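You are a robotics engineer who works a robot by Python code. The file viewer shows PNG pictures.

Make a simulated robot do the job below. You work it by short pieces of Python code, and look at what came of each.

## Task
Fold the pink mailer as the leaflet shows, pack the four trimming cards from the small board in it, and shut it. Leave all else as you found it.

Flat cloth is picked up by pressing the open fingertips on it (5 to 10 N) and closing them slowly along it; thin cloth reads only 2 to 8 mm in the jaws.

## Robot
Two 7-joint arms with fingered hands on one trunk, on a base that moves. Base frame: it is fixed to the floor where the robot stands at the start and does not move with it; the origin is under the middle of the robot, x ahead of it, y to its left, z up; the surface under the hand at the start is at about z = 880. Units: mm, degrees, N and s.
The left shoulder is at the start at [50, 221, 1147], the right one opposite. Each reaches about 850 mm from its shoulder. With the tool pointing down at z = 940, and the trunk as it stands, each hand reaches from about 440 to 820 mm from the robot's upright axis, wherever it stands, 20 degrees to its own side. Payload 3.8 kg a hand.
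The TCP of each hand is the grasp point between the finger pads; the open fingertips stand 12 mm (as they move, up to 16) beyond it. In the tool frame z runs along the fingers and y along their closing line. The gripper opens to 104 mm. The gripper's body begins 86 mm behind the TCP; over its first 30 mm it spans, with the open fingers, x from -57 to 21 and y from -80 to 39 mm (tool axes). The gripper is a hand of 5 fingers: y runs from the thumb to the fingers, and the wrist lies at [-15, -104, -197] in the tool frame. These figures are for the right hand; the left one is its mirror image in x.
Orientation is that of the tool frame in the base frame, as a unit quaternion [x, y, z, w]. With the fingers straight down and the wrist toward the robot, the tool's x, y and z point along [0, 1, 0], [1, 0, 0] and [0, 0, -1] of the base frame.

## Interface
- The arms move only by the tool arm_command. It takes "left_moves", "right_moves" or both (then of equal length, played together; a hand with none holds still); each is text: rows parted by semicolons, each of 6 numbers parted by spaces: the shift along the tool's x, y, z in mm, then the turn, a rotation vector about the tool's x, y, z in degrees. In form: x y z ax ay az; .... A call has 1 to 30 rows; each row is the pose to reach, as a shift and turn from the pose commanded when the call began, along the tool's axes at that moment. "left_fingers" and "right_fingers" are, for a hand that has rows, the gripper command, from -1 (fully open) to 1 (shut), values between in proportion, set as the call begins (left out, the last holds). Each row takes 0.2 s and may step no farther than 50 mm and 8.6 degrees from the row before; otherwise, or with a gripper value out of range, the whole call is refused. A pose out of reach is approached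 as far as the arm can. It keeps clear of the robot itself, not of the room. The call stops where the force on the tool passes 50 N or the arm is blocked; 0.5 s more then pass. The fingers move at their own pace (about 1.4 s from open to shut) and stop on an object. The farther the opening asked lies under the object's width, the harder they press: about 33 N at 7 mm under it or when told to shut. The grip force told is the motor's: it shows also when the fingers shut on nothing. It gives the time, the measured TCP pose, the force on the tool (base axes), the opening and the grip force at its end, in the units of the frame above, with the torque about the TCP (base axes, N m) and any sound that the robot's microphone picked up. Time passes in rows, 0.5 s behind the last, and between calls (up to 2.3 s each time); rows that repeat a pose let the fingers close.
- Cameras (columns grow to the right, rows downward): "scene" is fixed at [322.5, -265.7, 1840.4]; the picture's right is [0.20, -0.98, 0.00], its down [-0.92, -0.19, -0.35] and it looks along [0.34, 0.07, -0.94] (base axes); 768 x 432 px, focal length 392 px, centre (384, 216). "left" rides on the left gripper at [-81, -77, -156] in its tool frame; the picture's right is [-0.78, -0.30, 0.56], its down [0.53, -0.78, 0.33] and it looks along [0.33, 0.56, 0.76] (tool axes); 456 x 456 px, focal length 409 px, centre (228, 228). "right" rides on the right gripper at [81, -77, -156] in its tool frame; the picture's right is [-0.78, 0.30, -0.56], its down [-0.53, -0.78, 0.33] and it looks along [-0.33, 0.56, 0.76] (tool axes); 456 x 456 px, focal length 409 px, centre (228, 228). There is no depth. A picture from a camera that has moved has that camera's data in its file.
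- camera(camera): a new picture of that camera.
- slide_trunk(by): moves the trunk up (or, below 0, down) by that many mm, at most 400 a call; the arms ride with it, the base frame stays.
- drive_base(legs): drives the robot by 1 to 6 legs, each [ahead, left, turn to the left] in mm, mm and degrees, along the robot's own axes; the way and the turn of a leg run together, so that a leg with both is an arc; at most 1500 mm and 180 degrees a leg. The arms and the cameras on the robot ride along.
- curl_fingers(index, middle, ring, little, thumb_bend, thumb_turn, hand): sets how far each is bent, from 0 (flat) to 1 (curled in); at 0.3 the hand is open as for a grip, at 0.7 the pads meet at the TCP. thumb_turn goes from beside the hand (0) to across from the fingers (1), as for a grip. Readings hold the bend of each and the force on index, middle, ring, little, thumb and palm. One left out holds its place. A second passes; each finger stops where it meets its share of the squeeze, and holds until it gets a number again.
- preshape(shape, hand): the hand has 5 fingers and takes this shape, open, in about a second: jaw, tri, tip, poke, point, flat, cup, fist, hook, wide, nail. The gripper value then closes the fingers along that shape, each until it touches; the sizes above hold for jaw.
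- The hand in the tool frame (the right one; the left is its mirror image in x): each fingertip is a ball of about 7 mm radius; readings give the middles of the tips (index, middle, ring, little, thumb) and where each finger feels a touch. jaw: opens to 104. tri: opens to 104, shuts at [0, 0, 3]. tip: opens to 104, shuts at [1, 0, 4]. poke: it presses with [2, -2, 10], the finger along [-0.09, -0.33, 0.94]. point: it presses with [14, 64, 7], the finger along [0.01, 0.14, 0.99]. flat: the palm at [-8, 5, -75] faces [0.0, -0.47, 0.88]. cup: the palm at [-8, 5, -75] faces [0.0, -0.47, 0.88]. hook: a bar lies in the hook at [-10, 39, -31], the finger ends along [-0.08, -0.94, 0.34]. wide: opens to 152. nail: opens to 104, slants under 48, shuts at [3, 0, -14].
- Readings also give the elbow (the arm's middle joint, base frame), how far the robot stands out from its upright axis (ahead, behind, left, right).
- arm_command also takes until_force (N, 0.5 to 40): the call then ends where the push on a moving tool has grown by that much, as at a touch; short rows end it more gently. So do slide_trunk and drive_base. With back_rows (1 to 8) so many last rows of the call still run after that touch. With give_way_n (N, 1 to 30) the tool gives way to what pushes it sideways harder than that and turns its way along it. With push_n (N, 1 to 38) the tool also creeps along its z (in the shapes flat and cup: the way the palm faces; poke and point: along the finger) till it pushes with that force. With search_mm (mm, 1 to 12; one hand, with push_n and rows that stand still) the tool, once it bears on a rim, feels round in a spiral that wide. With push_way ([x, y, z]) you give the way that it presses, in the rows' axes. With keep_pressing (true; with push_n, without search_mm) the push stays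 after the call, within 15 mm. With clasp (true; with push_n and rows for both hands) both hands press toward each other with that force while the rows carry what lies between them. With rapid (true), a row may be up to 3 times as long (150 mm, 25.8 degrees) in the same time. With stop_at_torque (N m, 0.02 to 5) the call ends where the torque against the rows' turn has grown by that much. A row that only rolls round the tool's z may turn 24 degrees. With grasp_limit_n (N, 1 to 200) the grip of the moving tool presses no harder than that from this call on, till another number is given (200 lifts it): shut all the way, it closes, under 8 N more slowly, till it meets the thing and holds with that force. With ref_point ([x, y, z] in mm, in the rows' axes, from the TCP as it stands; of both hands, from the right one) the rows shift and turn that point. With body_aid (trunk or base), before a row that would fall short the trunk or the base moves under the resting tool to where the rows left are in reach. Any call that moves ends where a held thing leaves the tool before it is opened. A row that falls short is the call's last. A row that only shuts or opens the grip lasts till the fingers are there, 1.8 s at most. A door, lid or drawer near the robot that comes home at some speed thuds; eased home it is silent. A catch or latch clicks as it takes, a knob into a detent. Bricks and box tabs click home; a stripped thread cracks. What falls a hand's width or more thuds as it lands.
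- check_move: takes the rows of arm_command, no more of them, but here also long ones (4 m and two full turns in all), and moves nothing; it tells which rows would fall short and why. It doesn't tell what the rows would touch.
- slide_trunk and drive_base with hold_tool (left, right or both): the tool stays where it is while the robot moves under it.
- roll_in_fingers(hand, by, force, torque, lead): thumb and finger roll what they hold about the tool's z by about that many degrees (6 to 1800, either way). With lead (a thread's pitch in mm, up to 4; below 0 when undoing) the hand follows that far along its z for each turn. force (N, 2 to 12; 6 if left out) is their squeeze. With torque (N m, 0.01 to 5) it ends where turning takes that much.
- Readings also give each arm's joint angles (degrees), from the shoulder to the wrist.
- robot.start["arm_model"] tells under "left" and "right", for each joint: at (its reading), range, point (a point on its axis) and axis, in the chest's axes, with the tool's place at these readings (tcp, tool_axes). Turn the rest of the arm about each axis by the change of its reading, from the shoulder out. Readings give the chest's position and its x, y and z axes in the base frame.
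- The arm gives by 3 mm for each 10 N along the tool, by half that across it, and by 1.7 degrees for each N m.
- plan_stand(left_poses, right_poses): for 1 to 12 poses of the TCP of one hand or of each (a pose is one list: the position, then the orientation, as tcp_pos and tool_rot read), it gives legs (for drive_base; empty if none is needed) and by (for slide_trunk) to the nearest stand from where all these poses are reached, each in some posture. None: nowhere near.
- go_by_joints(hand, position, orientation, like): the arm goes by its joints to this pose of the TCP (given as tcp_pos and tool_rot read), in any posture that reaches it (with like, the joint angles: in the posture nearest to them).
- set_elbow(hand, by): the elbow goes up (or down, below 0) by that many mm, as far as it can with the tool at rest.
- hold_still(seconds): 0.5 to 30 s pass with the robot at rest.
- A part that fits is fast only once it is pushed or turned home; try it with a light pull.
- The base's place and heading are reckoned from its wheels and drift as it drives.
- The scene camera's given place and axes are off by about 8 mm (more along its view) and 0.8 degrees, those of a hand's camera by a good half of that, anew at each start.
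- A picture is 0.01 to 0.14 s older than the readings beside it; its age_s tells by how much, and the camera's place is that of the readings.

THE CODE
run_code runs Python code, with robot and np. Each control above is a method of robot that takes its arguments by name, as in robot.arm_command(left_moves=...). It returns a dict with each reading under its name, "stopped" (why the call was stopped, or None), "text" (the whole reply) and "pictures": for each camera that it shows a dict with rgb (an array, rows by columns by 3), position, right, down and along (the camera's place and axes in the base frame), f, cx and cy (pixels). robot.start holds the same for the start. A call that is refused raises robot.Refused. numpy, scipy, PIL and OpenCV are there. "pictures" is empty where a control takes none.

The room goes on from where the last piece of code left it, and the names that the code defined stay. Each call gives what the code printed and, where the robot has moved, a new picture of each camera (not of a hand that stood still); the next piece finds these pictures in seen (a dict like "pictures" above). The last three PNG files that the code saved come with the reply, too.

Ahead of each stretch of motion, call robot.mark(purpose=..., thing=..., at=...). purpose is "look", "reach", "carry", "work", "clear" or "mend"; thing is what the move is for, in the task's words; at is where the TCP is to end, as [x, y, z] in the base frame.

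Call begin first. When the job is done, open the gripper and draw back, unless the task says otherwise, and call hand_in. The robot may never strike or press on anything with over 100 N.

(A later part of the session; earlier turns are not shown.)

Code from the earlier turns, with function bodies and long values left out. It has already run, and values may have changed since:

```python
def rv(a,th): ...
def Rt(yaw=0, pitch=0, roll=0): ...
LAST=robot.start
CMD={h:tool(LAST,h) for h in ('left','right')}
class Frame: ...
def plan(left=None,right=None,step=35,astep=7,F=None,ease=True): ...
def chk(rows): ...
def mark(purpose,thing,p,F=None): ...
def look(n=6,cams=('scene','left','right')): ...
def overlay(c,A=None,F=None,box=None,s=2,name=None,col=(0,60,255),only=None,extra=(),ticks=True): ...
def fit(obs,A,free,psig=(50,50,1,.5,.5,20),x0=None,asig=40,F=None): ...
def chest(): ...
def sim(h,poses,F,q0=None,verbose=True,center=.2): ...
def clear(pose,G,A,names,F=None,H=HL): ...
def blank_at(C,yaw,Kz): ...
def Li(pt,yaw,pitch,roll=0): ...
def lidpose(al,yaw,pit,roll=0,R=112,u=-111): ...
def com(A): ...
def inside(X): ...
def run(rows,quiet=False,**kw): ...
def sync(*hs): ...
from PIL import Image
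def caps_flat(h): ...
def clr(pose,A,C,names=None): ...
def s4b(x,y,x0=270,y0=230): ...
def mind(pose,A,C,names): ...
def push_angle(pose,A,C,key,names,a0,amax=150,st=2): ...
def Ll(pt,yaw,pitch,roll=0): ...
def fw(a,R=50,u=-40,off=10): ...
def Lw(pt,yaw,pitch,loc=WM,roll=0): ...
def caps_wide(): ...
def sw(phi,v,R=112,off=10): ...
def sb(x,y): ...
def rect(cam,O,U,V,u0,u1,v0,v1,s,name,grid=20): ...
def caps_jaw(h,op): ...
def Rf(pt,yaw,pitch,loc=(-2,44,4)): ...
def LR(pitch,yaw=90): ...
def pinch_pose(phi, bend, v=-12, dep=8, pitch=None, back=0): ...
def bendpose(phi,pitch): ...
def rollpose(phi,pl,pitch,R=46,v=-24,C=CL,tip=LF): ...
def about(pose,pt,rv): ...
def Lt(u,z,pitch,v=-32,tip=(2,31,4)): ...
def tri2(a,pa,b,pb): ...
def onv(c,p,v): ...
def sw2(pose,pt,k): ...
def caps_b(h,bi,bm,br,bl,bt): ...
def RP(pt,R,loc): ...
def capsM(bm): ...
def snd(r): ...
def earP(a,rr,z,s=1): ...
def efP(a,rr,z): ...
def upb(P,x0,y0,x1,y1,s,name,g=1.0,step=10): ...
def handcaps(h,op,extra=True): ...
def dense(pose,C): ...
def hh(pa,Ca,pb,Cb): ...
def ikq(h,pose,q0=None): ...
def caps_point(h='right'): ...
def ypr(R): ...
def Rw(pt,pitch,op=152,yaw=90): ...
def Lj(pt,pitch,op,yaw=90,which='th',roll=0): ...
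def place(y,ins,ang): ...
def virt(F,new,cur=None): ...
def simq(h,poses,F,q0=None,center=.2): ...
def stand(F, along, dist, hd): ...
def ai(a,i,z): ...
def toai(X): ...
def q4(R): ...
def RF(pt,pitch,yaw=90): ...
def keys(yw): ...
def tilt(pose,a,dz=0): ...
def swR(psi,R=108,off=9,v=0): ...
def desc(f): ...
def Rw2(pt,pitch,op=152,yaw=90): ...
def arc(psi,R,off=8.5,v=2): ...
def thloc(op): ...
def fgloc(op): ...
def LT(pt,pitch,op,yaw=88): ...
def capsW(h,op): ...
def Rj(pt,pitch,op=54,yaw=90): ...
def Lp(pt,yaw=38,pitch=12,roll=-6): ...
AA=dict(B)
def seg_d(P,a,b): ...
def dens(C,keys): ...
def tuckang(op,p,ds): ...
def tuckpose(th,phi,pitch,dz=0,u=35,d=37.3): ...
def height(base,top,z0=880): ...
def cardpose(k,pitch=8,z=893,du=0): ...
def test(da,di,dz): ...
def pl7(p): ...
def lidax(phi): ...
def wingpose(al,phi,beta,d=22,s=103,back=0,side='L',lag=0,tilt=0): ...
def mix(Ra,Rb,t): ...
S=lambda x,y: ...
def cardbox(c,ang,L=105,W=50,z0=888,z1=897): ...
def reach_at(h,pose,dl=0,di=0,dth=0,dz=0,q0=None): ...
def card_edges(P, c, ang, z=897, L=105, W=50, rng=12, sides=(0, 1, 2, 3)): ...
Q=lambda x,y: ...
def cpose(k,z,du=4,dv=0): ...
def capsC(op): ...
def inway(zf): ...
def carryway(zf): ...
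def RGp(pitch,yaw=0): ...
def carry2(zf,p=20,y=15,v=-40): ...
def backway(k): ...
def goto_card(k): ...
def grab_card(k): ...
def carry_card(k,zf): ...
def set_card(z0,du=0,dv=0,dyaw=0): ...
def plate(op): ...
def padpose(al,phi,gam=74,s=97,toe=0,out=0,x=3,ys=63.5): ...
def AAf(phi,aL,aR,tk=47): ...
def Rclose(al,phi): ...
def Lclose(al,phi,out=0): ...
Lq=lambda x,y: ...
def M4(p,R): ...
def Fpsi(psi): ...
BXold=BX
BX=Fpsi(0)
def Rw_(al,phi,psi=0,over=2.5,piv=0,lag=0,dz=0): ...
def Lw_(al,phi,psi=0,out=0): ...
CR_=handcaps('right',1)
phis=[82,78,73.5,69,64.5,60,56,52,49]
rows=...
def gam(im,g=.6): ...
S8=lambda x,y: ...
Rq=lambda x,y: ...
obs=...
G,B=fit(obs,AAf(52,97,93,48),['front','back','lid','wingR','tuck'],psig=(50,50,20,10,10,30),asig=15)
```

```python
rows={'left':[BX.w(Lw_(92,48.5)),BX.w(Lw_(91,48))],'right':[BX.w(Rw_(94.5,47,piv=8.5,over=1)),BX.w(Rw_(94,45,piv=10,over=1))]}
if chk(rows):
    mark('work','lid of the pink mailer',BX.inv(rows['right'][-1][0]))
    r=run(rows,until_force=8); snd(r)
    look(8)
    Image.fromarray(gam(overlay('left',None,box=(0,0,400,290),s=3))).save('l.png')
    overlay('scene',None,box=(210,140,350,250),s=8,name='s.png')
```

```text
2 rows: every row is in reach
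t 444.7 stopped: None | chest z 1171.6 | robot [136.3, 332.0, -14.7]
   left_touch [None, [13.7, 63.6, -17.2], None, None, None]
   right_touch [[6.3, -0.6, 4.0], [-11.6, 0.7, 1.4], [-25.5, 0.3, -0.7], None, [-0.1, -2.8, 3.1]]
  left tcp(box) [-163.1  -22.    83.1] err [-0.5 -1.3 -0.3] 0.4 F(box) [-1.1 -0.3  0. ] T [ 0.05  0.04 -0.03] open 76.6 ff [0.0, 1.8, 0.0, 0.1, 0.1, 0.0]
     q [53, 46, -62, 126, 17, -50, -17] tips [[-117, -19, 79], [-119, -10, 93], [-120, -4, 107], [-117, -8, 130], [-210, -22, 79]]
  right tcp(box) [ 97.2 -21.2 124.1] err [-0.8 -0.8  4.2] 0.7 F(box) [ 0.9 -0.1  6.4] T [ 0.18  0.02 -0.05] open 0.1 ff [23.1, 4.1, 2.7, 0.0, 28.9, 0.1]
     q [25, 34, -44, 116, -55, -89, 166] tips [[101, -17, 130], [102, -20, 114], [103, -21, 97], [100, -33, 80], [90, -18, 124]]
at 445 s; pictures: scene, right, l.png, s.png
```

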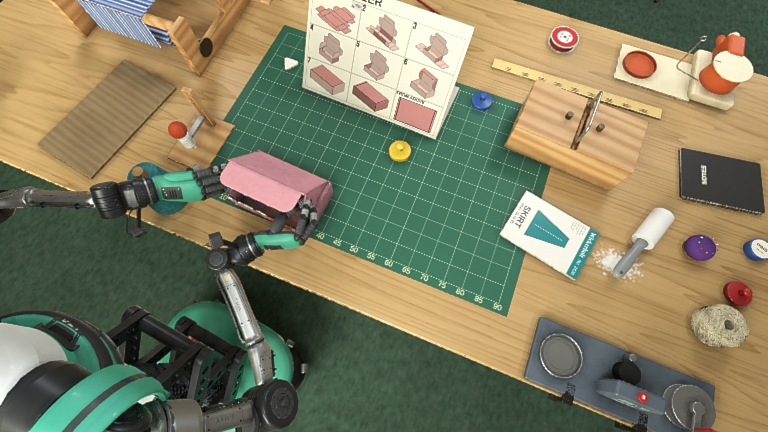

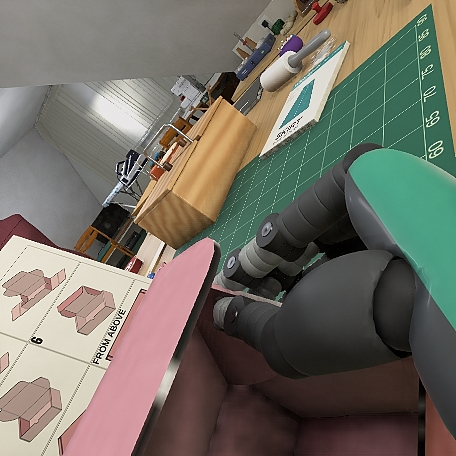

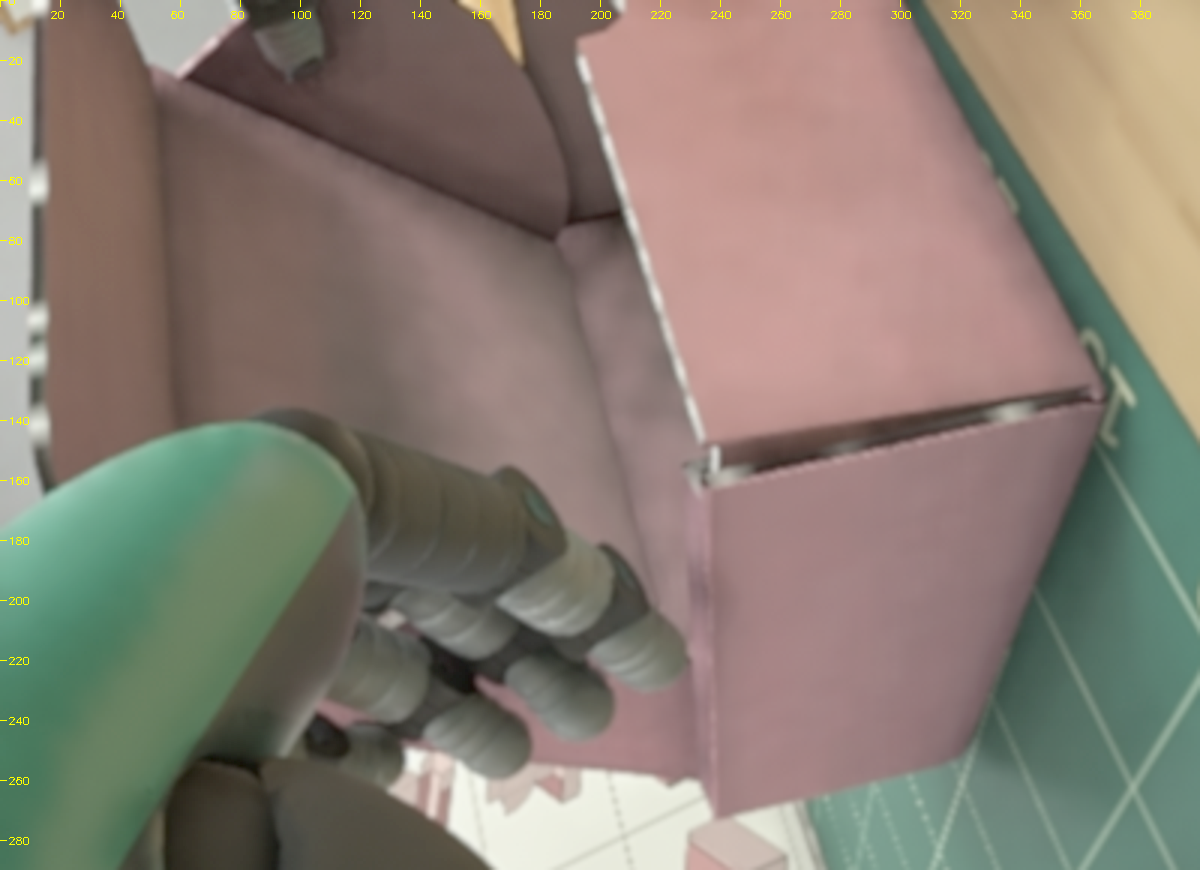

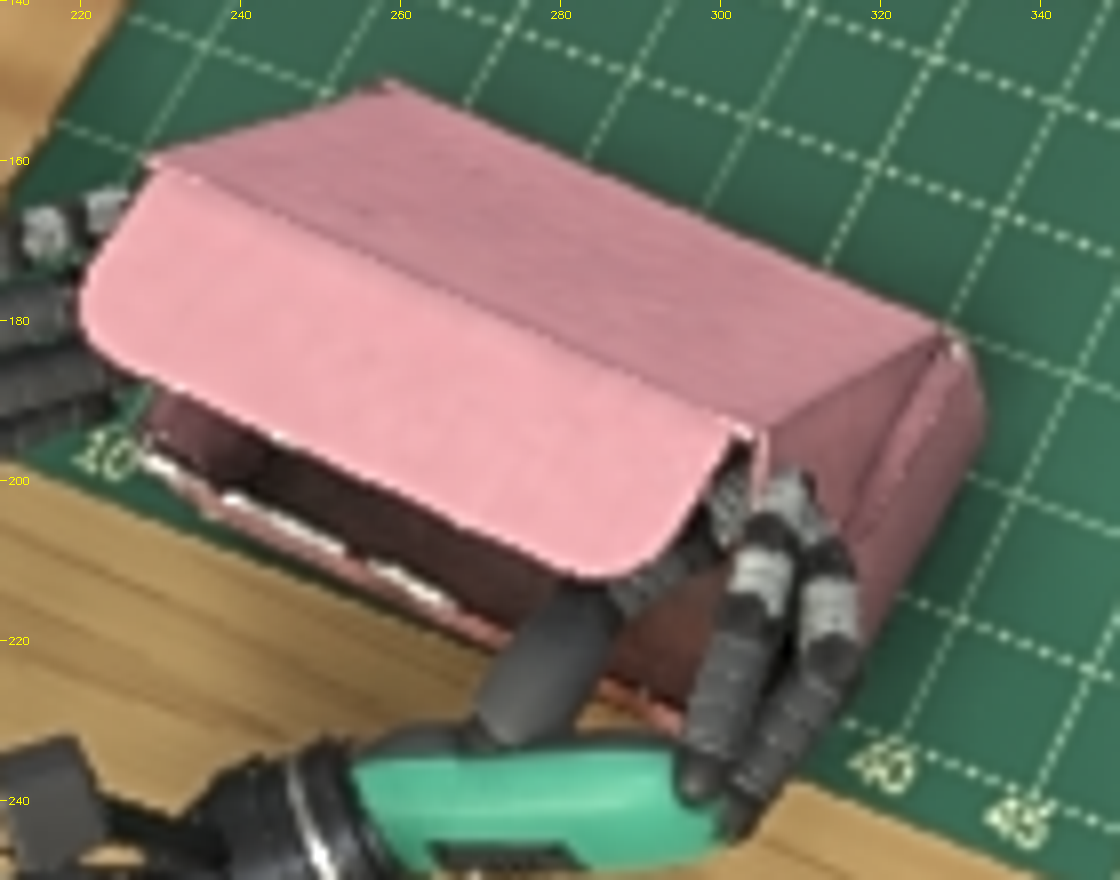

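```python
BXp=BX; BX=Frame(BXp.p([1.2,3,0.5]),-9.05-3.6); AA.update(front=87,back=87.5); HG=np.array([0,67+63.5*np.cos(np.radians(87.5)),63.4])
def ridge(phi): es,ni=lidax(phi); return HG+130*es
def Lridge(phi,u=-72,yaw=75,rho=10,d=5,up=0):
    R=rv([1,0,0],np.radians(rho))@LR(0,yaw)
    P=ridge(phi)+np.array([u,-d,3+7+up]); return RP(P,R,[0,-8,3])
def strad(phi,tau,s1=55,d2=43,u=8,up=0,yaw=0):
    es,ni=lidax(phi); Pf=HG+s1*es-10*ni
    b=np.radians(phi-tau); et=np.array([0,-np.cos(b),np.sin(b)]); nt=np.array([0,np.sin(b),np.cos(b)])
    Pt=ridge(phi)+d2*et+10*nt; c=Pf-Pt; L=np.linalg.norm(c); pit=np.degrees(np.arctan2(c[2],c[1]))
    R=Rt(yaw,pit); return RP((Pf+Pt)/2+[u,0,up],R,[0,0,3.5]),L-14,pit
for ph,ta in [(32,50),(32,70),(31,88),(30,105),(24,105),(19,103)]:
    p,op,pit=strad(ph,ta,d2=43 if ph>25 else 36 if ph>20 else 29); print(ph,ta,p[0].round(),round(op),round(pit),[(k,mind(p,AAf(ph,88,88,ta),handcaps('right',op),[k])[0]) for k in ['tuck','lid','front']])
A2=AAf(49,88,90,47); cL=BX.invp(CMD['left']); hov=Lridge(49,up=8)
wayL=[(cL[0]+[-14,-2,32],cL[1]),(np.array([-160,-22,172.]),mix(cL[1],hov[1],.55)),(np.array([-112,-20,196.]),mix(cL[1],hov[1],.9)),hov]
rows=plan(left=wayL,step=28,astep=7); pr=BX.invp(CMD['right'])
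ball=BX.inv(BXold.p([-298,30,112])); cone=BX.inv(BXold.p([-310,-106,105]))
for i,p in enumerate(rows['left']):
    p=BX.invp(p); C=handcaps('left',max(0,77-20*(i+1))); D=np.array([a[1] for a in dense(p,C)]); rr=np.array([a[2] for a in dense(p,C)])
    print(p[0].round(),[(k,mind(p,A2,C,[k])[0]) for k in ['tuck','lid','wingL','topL']],hh(p,C,pr,CR_),'cone',round((np.linalg.norm(D-cone,axis=1)-rr).min()-28))
sim('left',wayL+[Lridge(49),Lridge(32)],BX)
```

```text
32 50 [  8. -27. 118.] 102 -14 [('tuck', 0.0), ('lid', -1.0), ('front', 60.0)]
32 70 [  8. -26. 111.] 96 -7 [('tuck', 0.0), ('lid', -0.0), ('front', 45.0)]
31 88 [  8. -23. 104.] 87 0 [('tuck', 0.0), ('lid', -0.0), ('front', 30.0)]
30 105 [  8. -19.  98.] 77 6 [('tuck', 0.0), ('lid', -0.0), ('front', 21.0)]
24 105 [  8. -21.  92.] 75 8 [('tuck', 0.0), ('lid', -0.0), ('front', 14.0)]
19 103 [  8. -23.  88.] 74 8 [('tuck', 0.0), ('lid', -0.0), ('front', 9.0)]
[-168.  -35.   95.] [('tuck', 15.0), ('lid', 22.0), ('wingL', 7.0), ('topL', 24.0)] (104, 'b1', 'w') cone 53
[-176.  -36.  120.] [('tuck', 25.0), ('lid', 30.0), ('wingL', 23.0), ('topL', 52.0)] (120, 'b1', 'w') cone 57
[-174.  -31.  140.] [('tuck', 24.0), ('lid', 29.0), ('wingL', 29.0), ('topL', 73.0)] (131, 'b1', 'cam') cone 76
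[-170.  -28.  152.] [('tuck', 23.0), ('lid', 29.0), ('wingL', 31.0), ('topL', 85.0)] (134, 'b1', 'cam') cone 91
[-166.  -25.  162.] [('tuck', 22.0), ('lid', 27.0), ('wingL', 30.0), ('topL', 93.0)] (138, 'b1', 'cam') cone 105
[-160.  -22.  172.] [('tuck', 25.0), ('lid', 28.0), ('wingL', 31.0), ('topL', 101.0)] (143, 'b1', 'cam') cone 119
[-148.  -21.  183.] [('tuck', 27.0), ('lid', 27.0), ('wingL', 30.0), ('topL', 108.0)] (144, 'b1', 'cam') cone 136
[-129.  -20.  193.] [('tuck', 25.0), ('lid', 25.0), ('wingL', 31.0), ('topL', 114.0)] (141, 'i', 'cam') cone 157
[-102.  -20.  195.] [('tuck', 19.0), ('lid', 22.0), ('wingL', 29.0), ('topL', 116.0)] (132, 'i', 'cam') cone 179
[-77. -19. 188.] [('tuck', 12.0), ('lid', 15.0), ('wingL', 26.0), ('topL', 112.0)] (122, 'i', 't') cone 197
[-64. -19. 183.] [('tuck', 6.0), ('lid', 10.0), ('wingL', 29.0), ('topL', 110.0)] (110, 'i', 't') cone 204
  e0 m16 [56, 48, -60, 128, 23, -52, -19] reach 325 elbow [-563. -332.  157.]
  e0 m32 [75, 39, -56, 112, 62, -67, -20] reach 398 elbow [-524. -273.  212.]
  e0 m41 [86, 27, -60, 94, 77, -74, -17] reach 466 elbow [-470. -237.  248.]
  e0 m43 [89, 20, -65, 86, 80, -71, -14] reach 496 elbow [-433. -225.  260.]
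  e0 m43 [89, 20, -66, 86, 80, -69, -14] reach 494 elbow [-436. -226.  259.]
  e0 m47 [86, 24, -69, 94, 77, -67, -9] reach 468 elbow [-452. -232.  245.]
at 445 s; pictures: none, as the robot has not moved
```

```python
if chk(rows):
    mark('reach','lid of the pink mailer',hov[0])
    r=run(rows,left_fingers=1,grasp_limit_n=20); snd(r)
    look(6)
    overlay('left',A2,s=2,name='l.png',only=['lid','tuck','wing','front','side']); overlay('scene',A2,box=(180,110,380,260),s=6,name='s.png',only=['lid','tuck','front','side']); overlay('right',A2,s=2,name='r.png',only=['lid','tuck','wing','inn'])
```

```text
11 rows: every row is in reach
t 448.2 stopped: None | chest z 1172.0 | robot [136.3, 332.0, -14.7]
   right_touch [[6.2, -0.1, 3.5], [-10.7, 0.0, 0.7], [-27.1, 0.3, -0.4], None, [0.9, -2.8, 3.2]]
  left tcp(box) [-64.  -19.8 180.7] err [ 0.3 -0.8 -2.1] 0.4 F(box) [-0.4 -0.8  0.5] T [ 0.02 -0.04  0.  ] open 0.0 ff [0.0, 0.0, 0.1, 0.0, 0.1, 0.0]
     q [82, 16, -56, 86, 72, -77, -16] tips [[-59, -26, 176], [-66, -9, 180], [-67, 7, 185], [-69, 20, 200], [-67, -20, 180]]
  right tcp(box) [ 96.7 -19.  122. ] err [-1.4 -1.7  2.6] 0.4 F(box) [-0.9 -2.1  5. ] T [0.15 0.02 0.01] open 0.1 ff [22.4, 3.9, 3.2, 0.0, 29.7, 0.0]
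     q [24, 34, -44, 116, -55, -89, 166] tips [[100, -16, 128], [102, -17, 112], [102, -19, 95], [100, -31, 78], [89, -17, 122]]
at 448 s; pictures: scene, left, l.png, s.png, r.png
```

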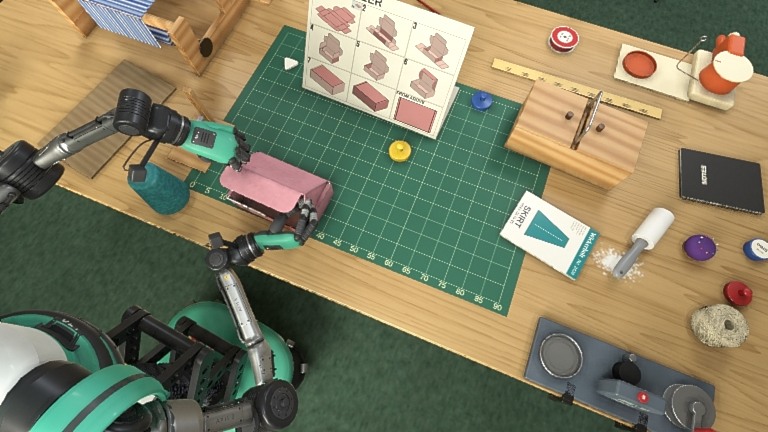

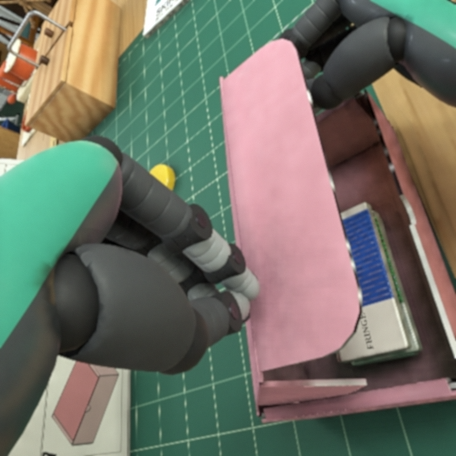

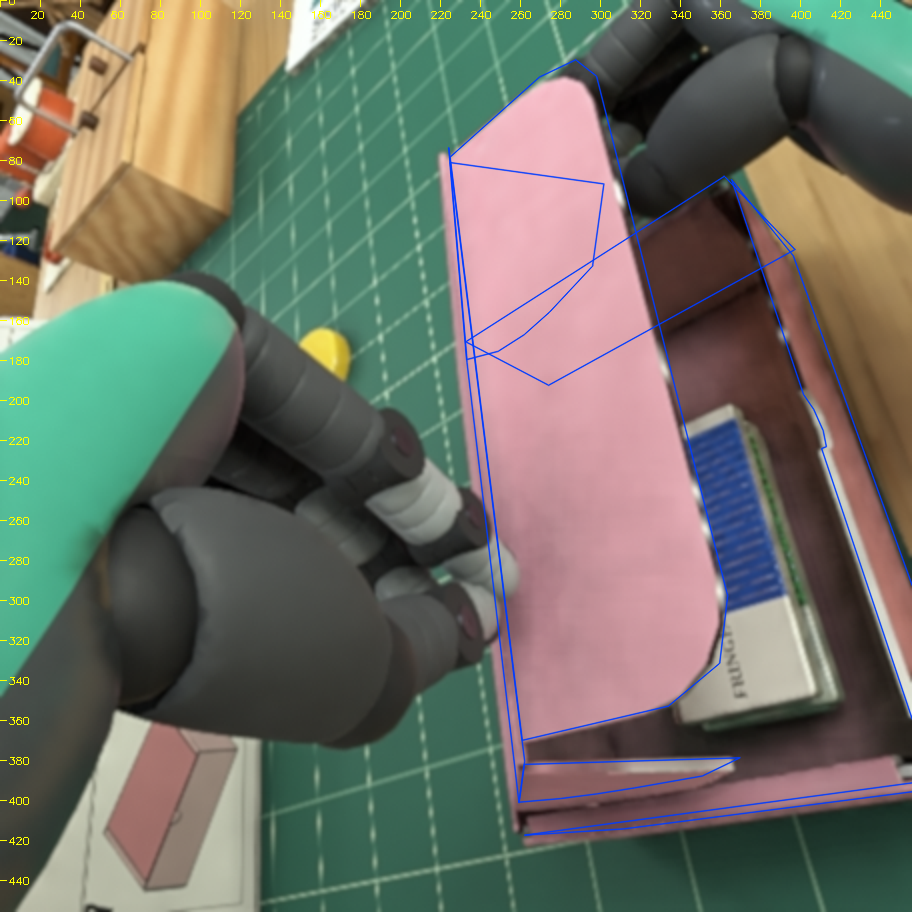

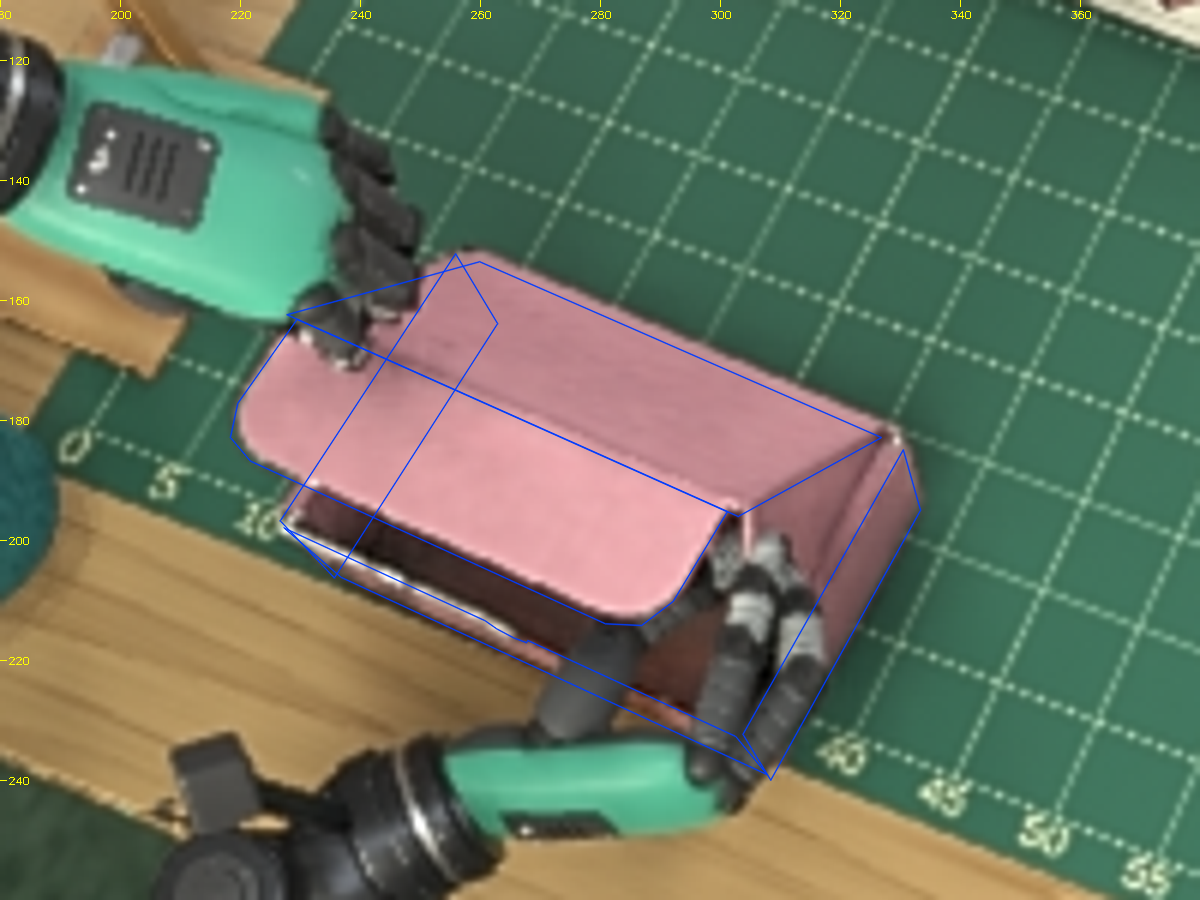

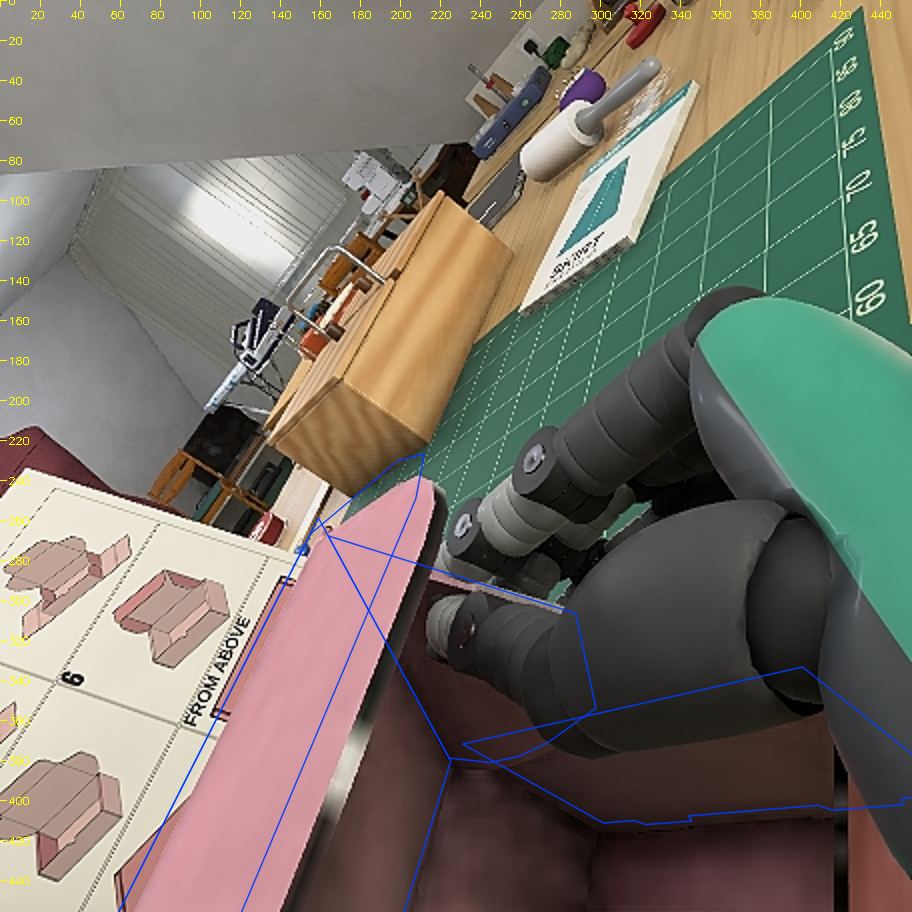

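```python
rows={'left':[BX.w(Lridge(49,rho=rho,d=d,up=up)) for rho,d,up in [(7,2.5,5),(5,1,2),(5,1,0),(5,1,-2),(5,1,-4),(5,1,-6),(5,1,-8)]]}
mark('work','lid of the pink mailer',Lridge(49)[0])
r=run(rows,until_force=3); snd(r)
look(4); overlay('left',A2,s=2,name='l.png',only=['lid','tuck','wing','front','side'])
```

```text
t 450.0 stopped: stopped in row 6 (left hand): the force on the tool changed by as much as was asked; the commanded pose now lies on the row's line, as far along as the tool got | chest z 1171.9 | robot [136.3, 331.9, -14.7]
   right_touch [[6.8, 0.7, 3.7], [-11.8, 0.1, 0.6], [-26.3, -0.3, -1.2], None, [0.1, -3.6, 3.2]]
  left tcp(box) [-63.6 -16.3 172.9] err [0. 0. 0.] 0.0 F(box) [ 1.1 -0.3  2.8] T [-0.01 -0.   -0.01] open 0.0 ff [0.1, 0.0, 0.0, 0.0, 0.1, 0.1]
     q [82, 14, -55, 81, 75, -79, -18] tips [[-62, -25, 170], [-64, -5, 172], [-67, 11, 175], [-68, 25, 189], [-62, -16, 173]]
  right tcp(box) [ 96.5 -19.5 121.9] err [-1.6 -2.2  2.5] 0.7 F(box) [ 0.3 -0.5  0.9] T [0.11 0.05 0.01] open 0.1 ff [22.2, 3.9, 3.0, 0.1, 29.4, 0.0]
     q [24, 34, -44, 116, -55, -89, 166] tips [[100, -16, 128], [101, -18, 111], [102, -19, 95], [100, -31, 78], [89, -17, 122]]
at 450 s; pictures: scene, left, l.png
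```

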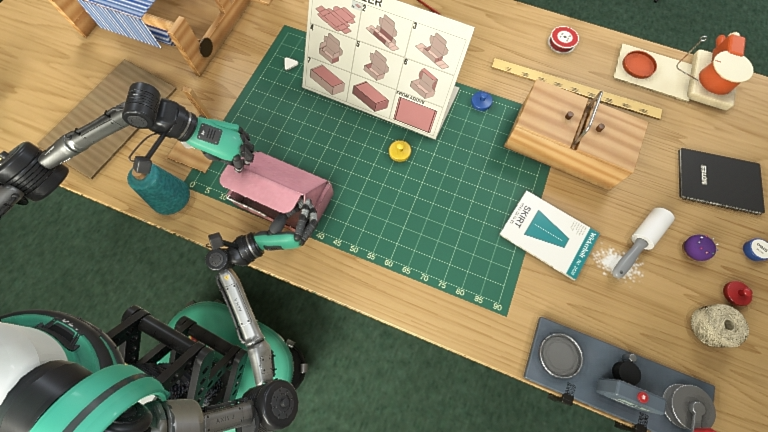

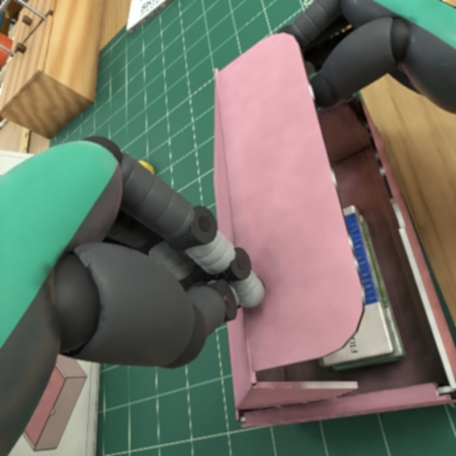

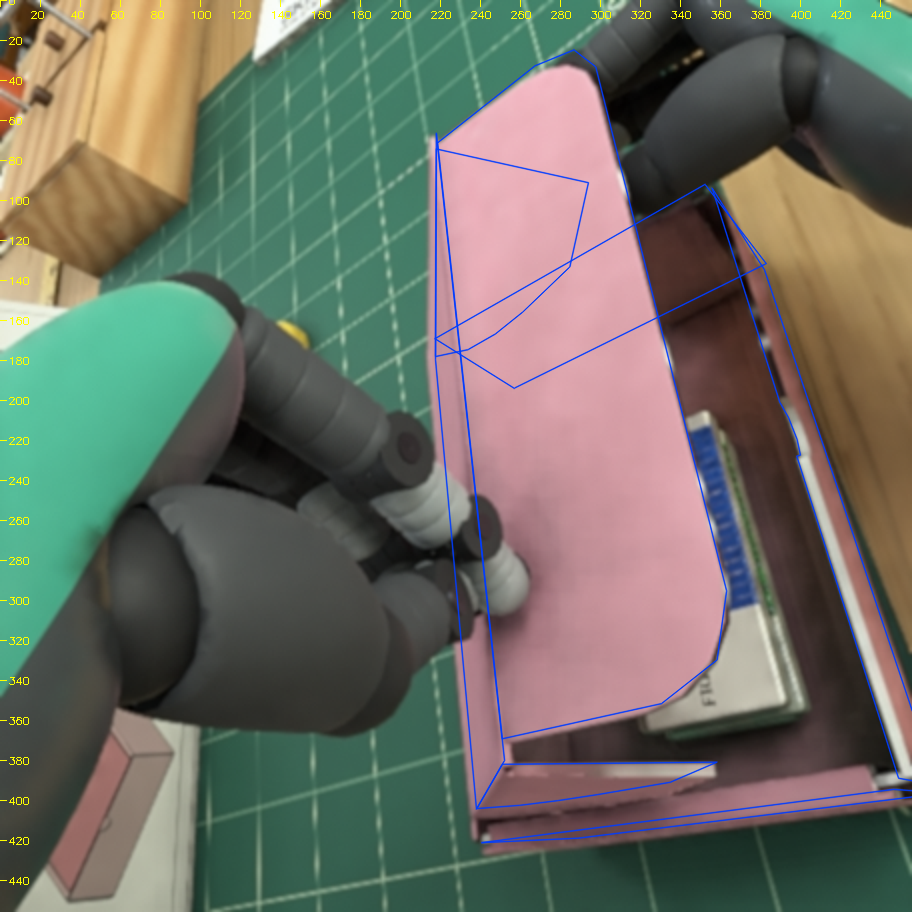

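```python
cL=BX.invp(CMD['left']); cR=BX.invp(CMD['right'])
def Lr(phi): return (cL[0]+ridge(phi)-ridge(49)+[0,0,-1.5],cL[1])
CLb=handcaps('left',0)
for u in (25,35,45,52):
    for up in (25,0):
        p,op,pit=strad(32,52,s1=60,d2=41,u=u,up=up); print(u,up,round(op),round(pit),hh(Lr(32),CLb,p,handcaps('right',op)))
UR=42
hovR,op,pit=strad(32,52,s1=60,d2=41,u=UR,up=16)
z=cR[1][:,2]
wayR=[(cR[0]-z*45+[0,0,3],cR[1]),(cR[0]-z*88+[6,0,10],mix(cR[1],hovR[1],.08)),(np.array([125,-115,175.]),mix(cR[1],hovR[1],.42)),(np.array([92,-62,182.]),mix(cR[1],hovR[1],.8)),hovR]
rows=plan(right=wayR,step=30,astep=8); N=len(rows['right'])+1; rows['right']=[CMD['right']]+rows['right']
ph=np.interp(range(N),[0,6,7,9,13,14,N],[49,49,48,43,33,32,32]); rows['left']=[BX.w(Lr(p)) for p in ph]
for i in range(N):
    p=BX.invp(rows['right'][i]); C=handcaps('right',min(98,25*(i+1))); A2=AAf(ph[i],88,88,56)
    print(i,round(ph[i]),p[0].round(),[(k,mind(p,A2,C,[k])[0]) for k in ['tuck','lid','wingR','topR','front']],hh(Lr(ph[i]),CLb,p,C))
sim('right',wayR,BX); chk(rows)
```

```text
25 25 95 -13 (2, 'w', 'cam')
25 0 95 -13 (-12, 'b1', 'cam')
35 25 95 -13 (11, 'w', 'cam')
35 0 95 -13 (-6, 'b1', 'cam')
45 25 95 -13 (18, 'b1', 'cam')
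45 0 95 -13 (1, 'b1', 'cam')
52 25 95 -13 (23, 'b1', 'cam')
52 0 95 -13 (5, 'b1', 'cam')
0 49 [ 98. -17. 119.] [('tuck', 22.0), ('lid', 19.0), ('wingR', 10.0), ('topR', 9.0), ('front', 16.0)] (100, 'i', 't')
1 49 [ 97. -32. 120.] [('tuck', 27.0), ('lid', 30.0), ('wingR', 20.0), ('topR', 19.0), ('front', 27.0)] (95, 'i', 't')
2 49 [ 96. -62. 122.] [('tuck', 26.0), ('lid', 51.0), ('wingR', 37.0), ('topR', 33.0), ('front', 35.0)] (96, 'i', 't')
3 49 [ 98. -92. 125.] [('tuck', 31.0), ('lid', 77.0), ('wingR', 65.0), ('topR', 60.0), ('front', 53.0)] (106, 'i', 't')
4 49 [ 100. -107.  131.] [('tuck', 42.0), ('lid', 94.0), ('wingR', 76.0), ('topR', 73.0), ('front', 63.0)] (120, 'i', 't')
5 49 [ 105. -111.  139.] [('tuck', 47.0), ('lid', 93.0), ('wingR', 81.0), ('topR', 84.0), ('front', 73.0)] (127, 'i', 't')
6 49 [ 111. -114.  150.] [('tuck', 51.0), ('lid', 92.0), ('wingR', 88.0), ('topR', 96.0), ('front', 84.0)] (134, 'i', 't')
7 48 [ 117. -115.  161.] [('tuck', 53.0), ('lid', 91.0), ('wingR', 92.0), ('topR', 103.0), ('front', 95.0)] (139, 'i', 't')
8 46 [ 122. -115.  169.] [('tuck', 55.0), ('lid', 89.0), ('wingR', 92.0), ('topR', 110.0), ('front', 105.0)] (141, 'i', 't')
9 43 [ 125. -115.  175.] [('tuck', 59.0), ('lid', 86.0), ('wingR', 89.0), ('topR', 116.0), ('front', 112.0)] (144, 'i', 't')
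10 40 [ 124. -113.  177.] [('tuck', 62.0), ('lid', 79.0), ('wingR', 82.0), ('topR', 119.0), ('front', 116.0)] (145, 'i', 't')
11 38 [ 121. -107.  178.] [('tuck', 62.0), ('lid', 70.0), ('wingR', 73.0), ('topR', 120.0), ('front', 117.0)] (141, 'i', 't')
12 36 [116. -98. 180.] [('tuck', 61.0), ('lid', 61.0), ('wingR', 64.0), ('topR', 117.0), ('front', 117.0)] (135, 'i', 't')
13 33 [110. -88. 181.] [('tuck', 57.0), ('lid', 55.0), ('wingR', 58.0), ('topR', 113.0), ('front', 116.0)] (126, 'i', 't')
14 32 [102. -76. 182.] [('tuck', 53.0), ('lid', 51.0), ('wingR', 54.0), ('topR', 109.0), ('front', 115.0)] (118, 'i', 't')
15 32 [ 94. -65. 182.] [('tuck', 51.0), ('lid', 48.0), ('wingR', 50.0), ('topR', 105.0), ('front', 115.0)] (110, 'i', 't')
16 32 [ 85. -55. 179.] [('tuck', 49.0), ('lid', 45.0), ('wingR', 47.0), ('topR', 98.0), ('front', 112.0)] (95, 'b1', 'cam')
17 32 [ 70. -44. 165.] [('tuck', 46.0), ('lid', 35.0), ('wingR', 39.0), ('topR', 82.0), ('front', 101.0)] (65, 'b1', 'cam')
18 32 [ 51. -34. 145.] [('tuck', 28.0), ('lid', 21.0), ('wingR', 31.0), ('topR', 63.0), ('front', 84.0)] (29, 'b1', 'cam')
19 32 [ 42. -28. 135.] [('tuck', 19.0), ('lid', 14.0), ('wingR', 32.0), ('topR', 57.0), ('front', 75.0)] (10, 'b1', 'cam')
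  e0 m18 [1, 13, -25, 125, -73, -69, 154] reach 341 elbow [ 126. -532.   -3.]
  e0 m6 [-13, 10, -18, 138, -69, -58, 139] reach 279 elbow [ 112. -600.    5.]
  e59 m2 [7, 33, 11, 142, 20, -76, 75] reach 260 elbow [ 239. -502.   45.]
  e0 m22 [61, 62, -36, 122, 59, -87, 63] reach 353 elbow [ 329. -398.  219.]
  e0 m25 [87, 47, -68, 100, 68, -90, 47] reach 444 elbow [ 277. -315.  262.]
20 rows: right hand would fall short: row 7, 8, 9, 10, 11, 12, 13, 14, 15, 16, 17, 18, 19, 20 (row 7: joint 4 at its end (1 is at the shoulder); short by 15.0 mm and 9.0 degrees; another posture of the arm reaches the last pose; with body_aid the robot looks for a place from which the rows are in reach)
at 450 s; pictures: scene
```

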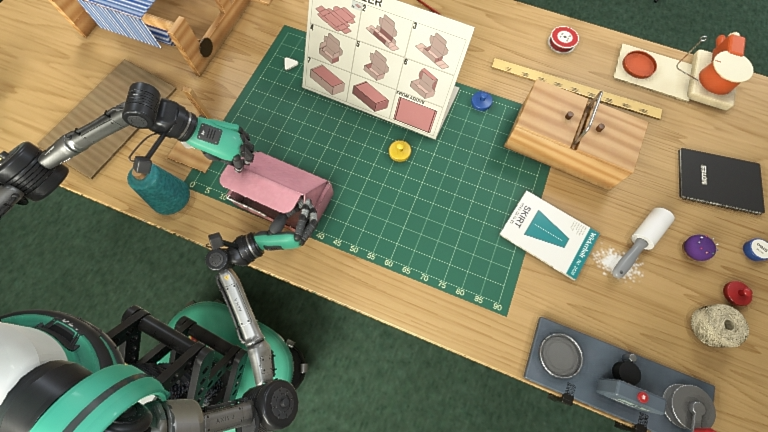

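```python
piv=np.array([-62,-20,171.])
def Lr(phi,lean=0):
    Q_=rv([0,1,0],-np.radians(lean)); return (piv+Q_@(cL[0]-piv)+ridge(phi)-ridge(49)+[0,0,-1.5],Q_@cL[1])
print((Lr(32,22)[0]+Lr(32,22)[1]@[15,-104,-197]).round(),(Lr(32,22)[0]+Lr(32,22)[1]@[-81,-77,-156]).round(),(Lr(32,22)[0]+np.array(LAST['left_fingertips'])@Lr(32,22)[1].T).round(1),(Lr(32,0)[0]+np.array(LAST['left_fingertips'])@Lr(32,0)[1].T).round(1))
for lean in (15,22):
  for u in (20,30,40):
    p,op,pit=strad(32,52,s1=60,d2=41,u=u); p2,op2,_=strad(30,105,s1=60,d2=41,u=u); print(lean,u,hh(Lr(32,lean),CLb,p,handcaps('right',op)))
UR=34; LEAN=22
hovR,op,pit=strad(32,52,s1=60,d2=41,u=UR,up=16)
wayR=[(cR[0]-z*44+[2,0,3],cR[1]),(np.array([150,-66,132.]),mix(cR[1],hovR[1],.08)),(np.array([190,-52,165.]),mix(cR[1],hovR[1],.35)),(np.array([150,-35,185.]),mix(cR[1],hovR[1],.7)),(np.array([75,-28,172.]),mix(cR[1],hovR[1],.95)),hovR]
rows=plan(right=wayR,step=32,astep=8.2); N=len(rows['right'])+1; rows['right']=[CMD['right']]+rows['right']
ph=np.interp(range(N),[0,7,8,10,14,15,N],[49,49,48,43,33,32,32]); ln=np.interp(range(N),[0,8,16,N],[0,0,LEAN,LEAN]); rows['left']=[BX.w(Lr(p,l)) for p,l in zip(ph,ln)]
for i in range(N):
    p=BX.invp(rows['right'][i]); C=handcaps('right',min(98,25*(i+1))); A2=AAf(ph[i],88,88,56)
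    print(i,round(ph[i]),p[0].round(),[(k,mind(p,A2,C,[k])[0]) for k in ['tuck','lid','wingR','topR','front']],hh(Lr(ph[i],ln[i]),CLb,p,C))
sim('right',wayR,BX); chk(rows)
```

```text
[-235.  -71.  282.] [-170. -153.  256.] [[-61.3 -49.8 139.7]
 [-63.7 -29.9 140.2]
 [-68.  -14.2 142.3]
 [-74.9   0.1 154.8]
 [-62.6 -40.9 142.6]] [[-61.6 -49.8 139.5]
 [-63.6 -29.9 140.9]
 [-66.8 -14.2 144.4]
 [-68.5   0.1 158.5]
 [-61.7 -40.9 142.7]]
15 20 (6, 'b1', 'cam')
15 30 (11, 'b1', 'cam')
15 40 (17, 'b1', 'cam')
22 20 (15, 'b1', 'cam')
22 30 (21, 'b1', 'cam')
22 40 (28, 'b1', 'cam')
0 49 [ 98. -17. 119.] [('tuck', 22.0), ('lid', 19.0), ('wingR', 10.0), ('topR', 9.0), ('front', 16.0)] (100, 'i', 't')
1 49 [ 95. -33. 120.] [('tuck', 28.0), ('lid', 31.0), ('wingR', 19.0), ('topR', 18.0), ('front', 27.0)] (95, 'i', 't')
2 49 [ 99. -63. 122.] [('tuck', 26.0), ('lid', 52.0), ('wingR', 40.0), ('topR', 37.0), ('front', 39.0)] (98, 'i', 't')
3 49 [129. -68. 127.] [('tuck', 24.0), ('lid', 56.0), ('wingR', 31.0), ('topR', 55.0), ('front', 52.0)] (113, 'i', 't')
4 49 [155. -65. 134.] [('tuck', 24.0), ('lid', 56.0), ('wingR', 25.0), ('topR', 52.0), ('front', 56.0)] (132, 'i', 't')
5 49 [170. -61. 143.] [('tuck', 29.0), ('lid', 57.0), ('wingR', 32.0), ('topR', 58.0), ('front', 62.0)] (143, 'i', 't')
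6 49 [180. -57. 151.] [('tuck', 36.0), ('lid', 61.0), ('wingR', 42.0), ('topR', 66.0), ('front', 70.0)] (152, 'i', 't')
7 49 [187. -54. 159.] [('tuck', 43.0), ('lid', 66.0), ('wingR', 52.0), ('topR', 75.0), ('front', 79.0)] (160, 'i', 't')
8 48 [190. -52. 165.] [('tuck', 48.0), ('lid', 69.0), ('wingR', 60.0), ('topR', 82.0), ('front', 86.0)] (163, 'i', 't')
9 46 [188. -50. 170.] [('tuck', 48.0), ('lid', 69.0), ('wingR', 65.0), ('topR', 87.0), ('front', 91.0)] (164, 'i', 't')
10 43 [183. -47. 175.] [('tuck', 48.0), ('lid', 67.0), ('wingR', 67.0), ('topR', 92.0), ('front', 95.0)] (163, 'i', 't')
11 40 [176. -44. 179.] [('tuck', 48.0), ('lid', 65.0), ('wingR', 68.0), ('topR', 96.0), ('front', 99.0)] (159, 'i', 't')
12 38 [167. -40. 182.] [('tuck', 50.0), ('lid', 63.0), ('wingR', 66.0), ('topR', 100.0), ('front', 103.0)] (155, 'i', 't')
13 36 [157. -37. 185.] [('tuck', 52.0), ('lid', 61.0), ('wingR', 66.0), ('topR', 103.0), ('front', 106.0)] (150, 'i', 't')
14 33 [146. -34. 185.] [('tuck', 55.0), ('lid', 61.0), ('wingR', 66.0), ('topR', 105.0), ('front', 108.0)] (145, 'i', 't')
15 32 [133. -32. 184.] [('tuck', 55.0), ('lid', 59.0), ('wingR', 65.0), ('topR', 106.0), ('front', 109.0)] (138, 'i', 't')
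16 32 [116. -30. 181.] [('tuck', 52.0), ('lid', 57.0), ('wingR', 64.0), ('topR', 104.0), ('front', 110.0)] (128, 'i', 't')
17 32 [ 95. -29. 177.] [('tuck', 51.0), ('lid', 56.0), ('wingR', 58.0), ('topR', 93.0), ('front', 110.0)] (113, 'i', 't')
18 32 [ 67. -28. 168.] [('tuck', 46.0), ('lid', 44.0), ('wingR', 49.0), ('topR', 83.0), ('front', 105.0)] (85, 'b1', 'cam')
19 32 [ 45. -28. 147.] [('tuck', 28.0), ('lid', 24.0), ('wingR', 38.0), ('topR', 66.0), ('front', 86.0)] (51, 'b1', 'cam')
20 32 [ 34. -28. 135.] [('tuck', 19.0), ('lid', 14.0), ('wingR', 38.0), ('topR', 61.0), ('front', 75.0)] (35, 'b1', 'cam')
  e0 m18 [1, 13, -24, 125, -73, -69, 154] reach 342 elbow [ 126. -532.   -3.]
  e0 m11 [-8, 9, -7, 133, -57, -51, 134] reach 302 elbow [ 113. -570.   -1.]
  e0 m7 [-1, 34, 12, 137, 7, -60, 88] reach 283 elbow [ 240. -533.   45.]
  e0 m23 [42, 65, -16, 121, 53, -77, 63] reach 360 elbow [ 337. -435.  194.]
  e0 m23 [82, 51, -56, 103, 66, -92, 46] reach 434 elbow [ 293. -334.  252.]
  e0 m27 [91, 47, -73, 100, 70, -88, 48] reach 444 elbow [ 276. -313.  274.]
21 rows: every row is in reach
at 450 s; pictures: scene
```

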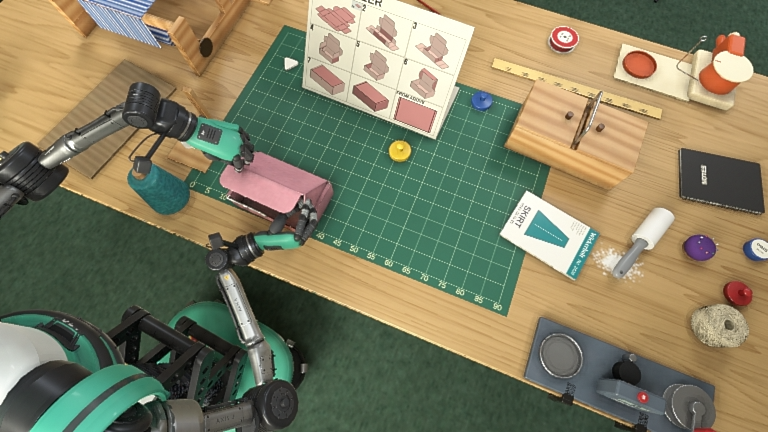

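```python
r1={h:rows[h][:17] for h in rows}
mark('work','lid of the pink mailer',Lr(32,LEAN)[0])
r=run(r1,right_fingers=1-2*97/104); snd(r)
look(6); A2=AAf(32,88,88,58)
overlay('left',A2,s=2,name='l.png',only=['lid','tuck','wing','front','side']); overlay('scene',A2,box=(180,110,380,260),s=6,name='s.png',only=['lid','tuck','front','side']); overlay('right',A2,s=2,name='r.png',only=['lid','tuck','wing','side','front'])
```

```text
t 454.0 stopped: None | chest z 1174.5 | robot [136.3, 332.0, -14.7]
  left tcp(box) [-65.  -40.5 141.4] err [-0.9  0.9 -0.1] 0.7 F(box) [-0.1  1.8  2.3] T [ 0.02 -0.01  0.01] open 0.0 ff [0.0, 0.1, 0.1, 0.1, 0.0, 0.0]
     q [62, 25, -46, 96, 79, -61, -21] tips [[-62, -49, 140], [-65, -29, 140], [-69, -13, 142], [-76, 1, 155], [-63, -40, 143]]
  right tcp(box) [115.6 -32.7 183.7] err [-0.3 -2.5  2.4] 0.6 F(box) [-0.6 -0.  -0.1] T [ 0.02 -0.04  0.  ] open 95.0 ff [0.0, 0.0, 0.0, 0.0, 0.0, 0.0]
     q [-27, 121, 38, 112, 88, -51, 62] tips [[120, 24, 180], [136, 20, 177], [152, 17, 178], [170, 10, 192], [104, -88, 182]]
at 454 s; pictures: scene, right, left, l.png, s.png, r.png
```

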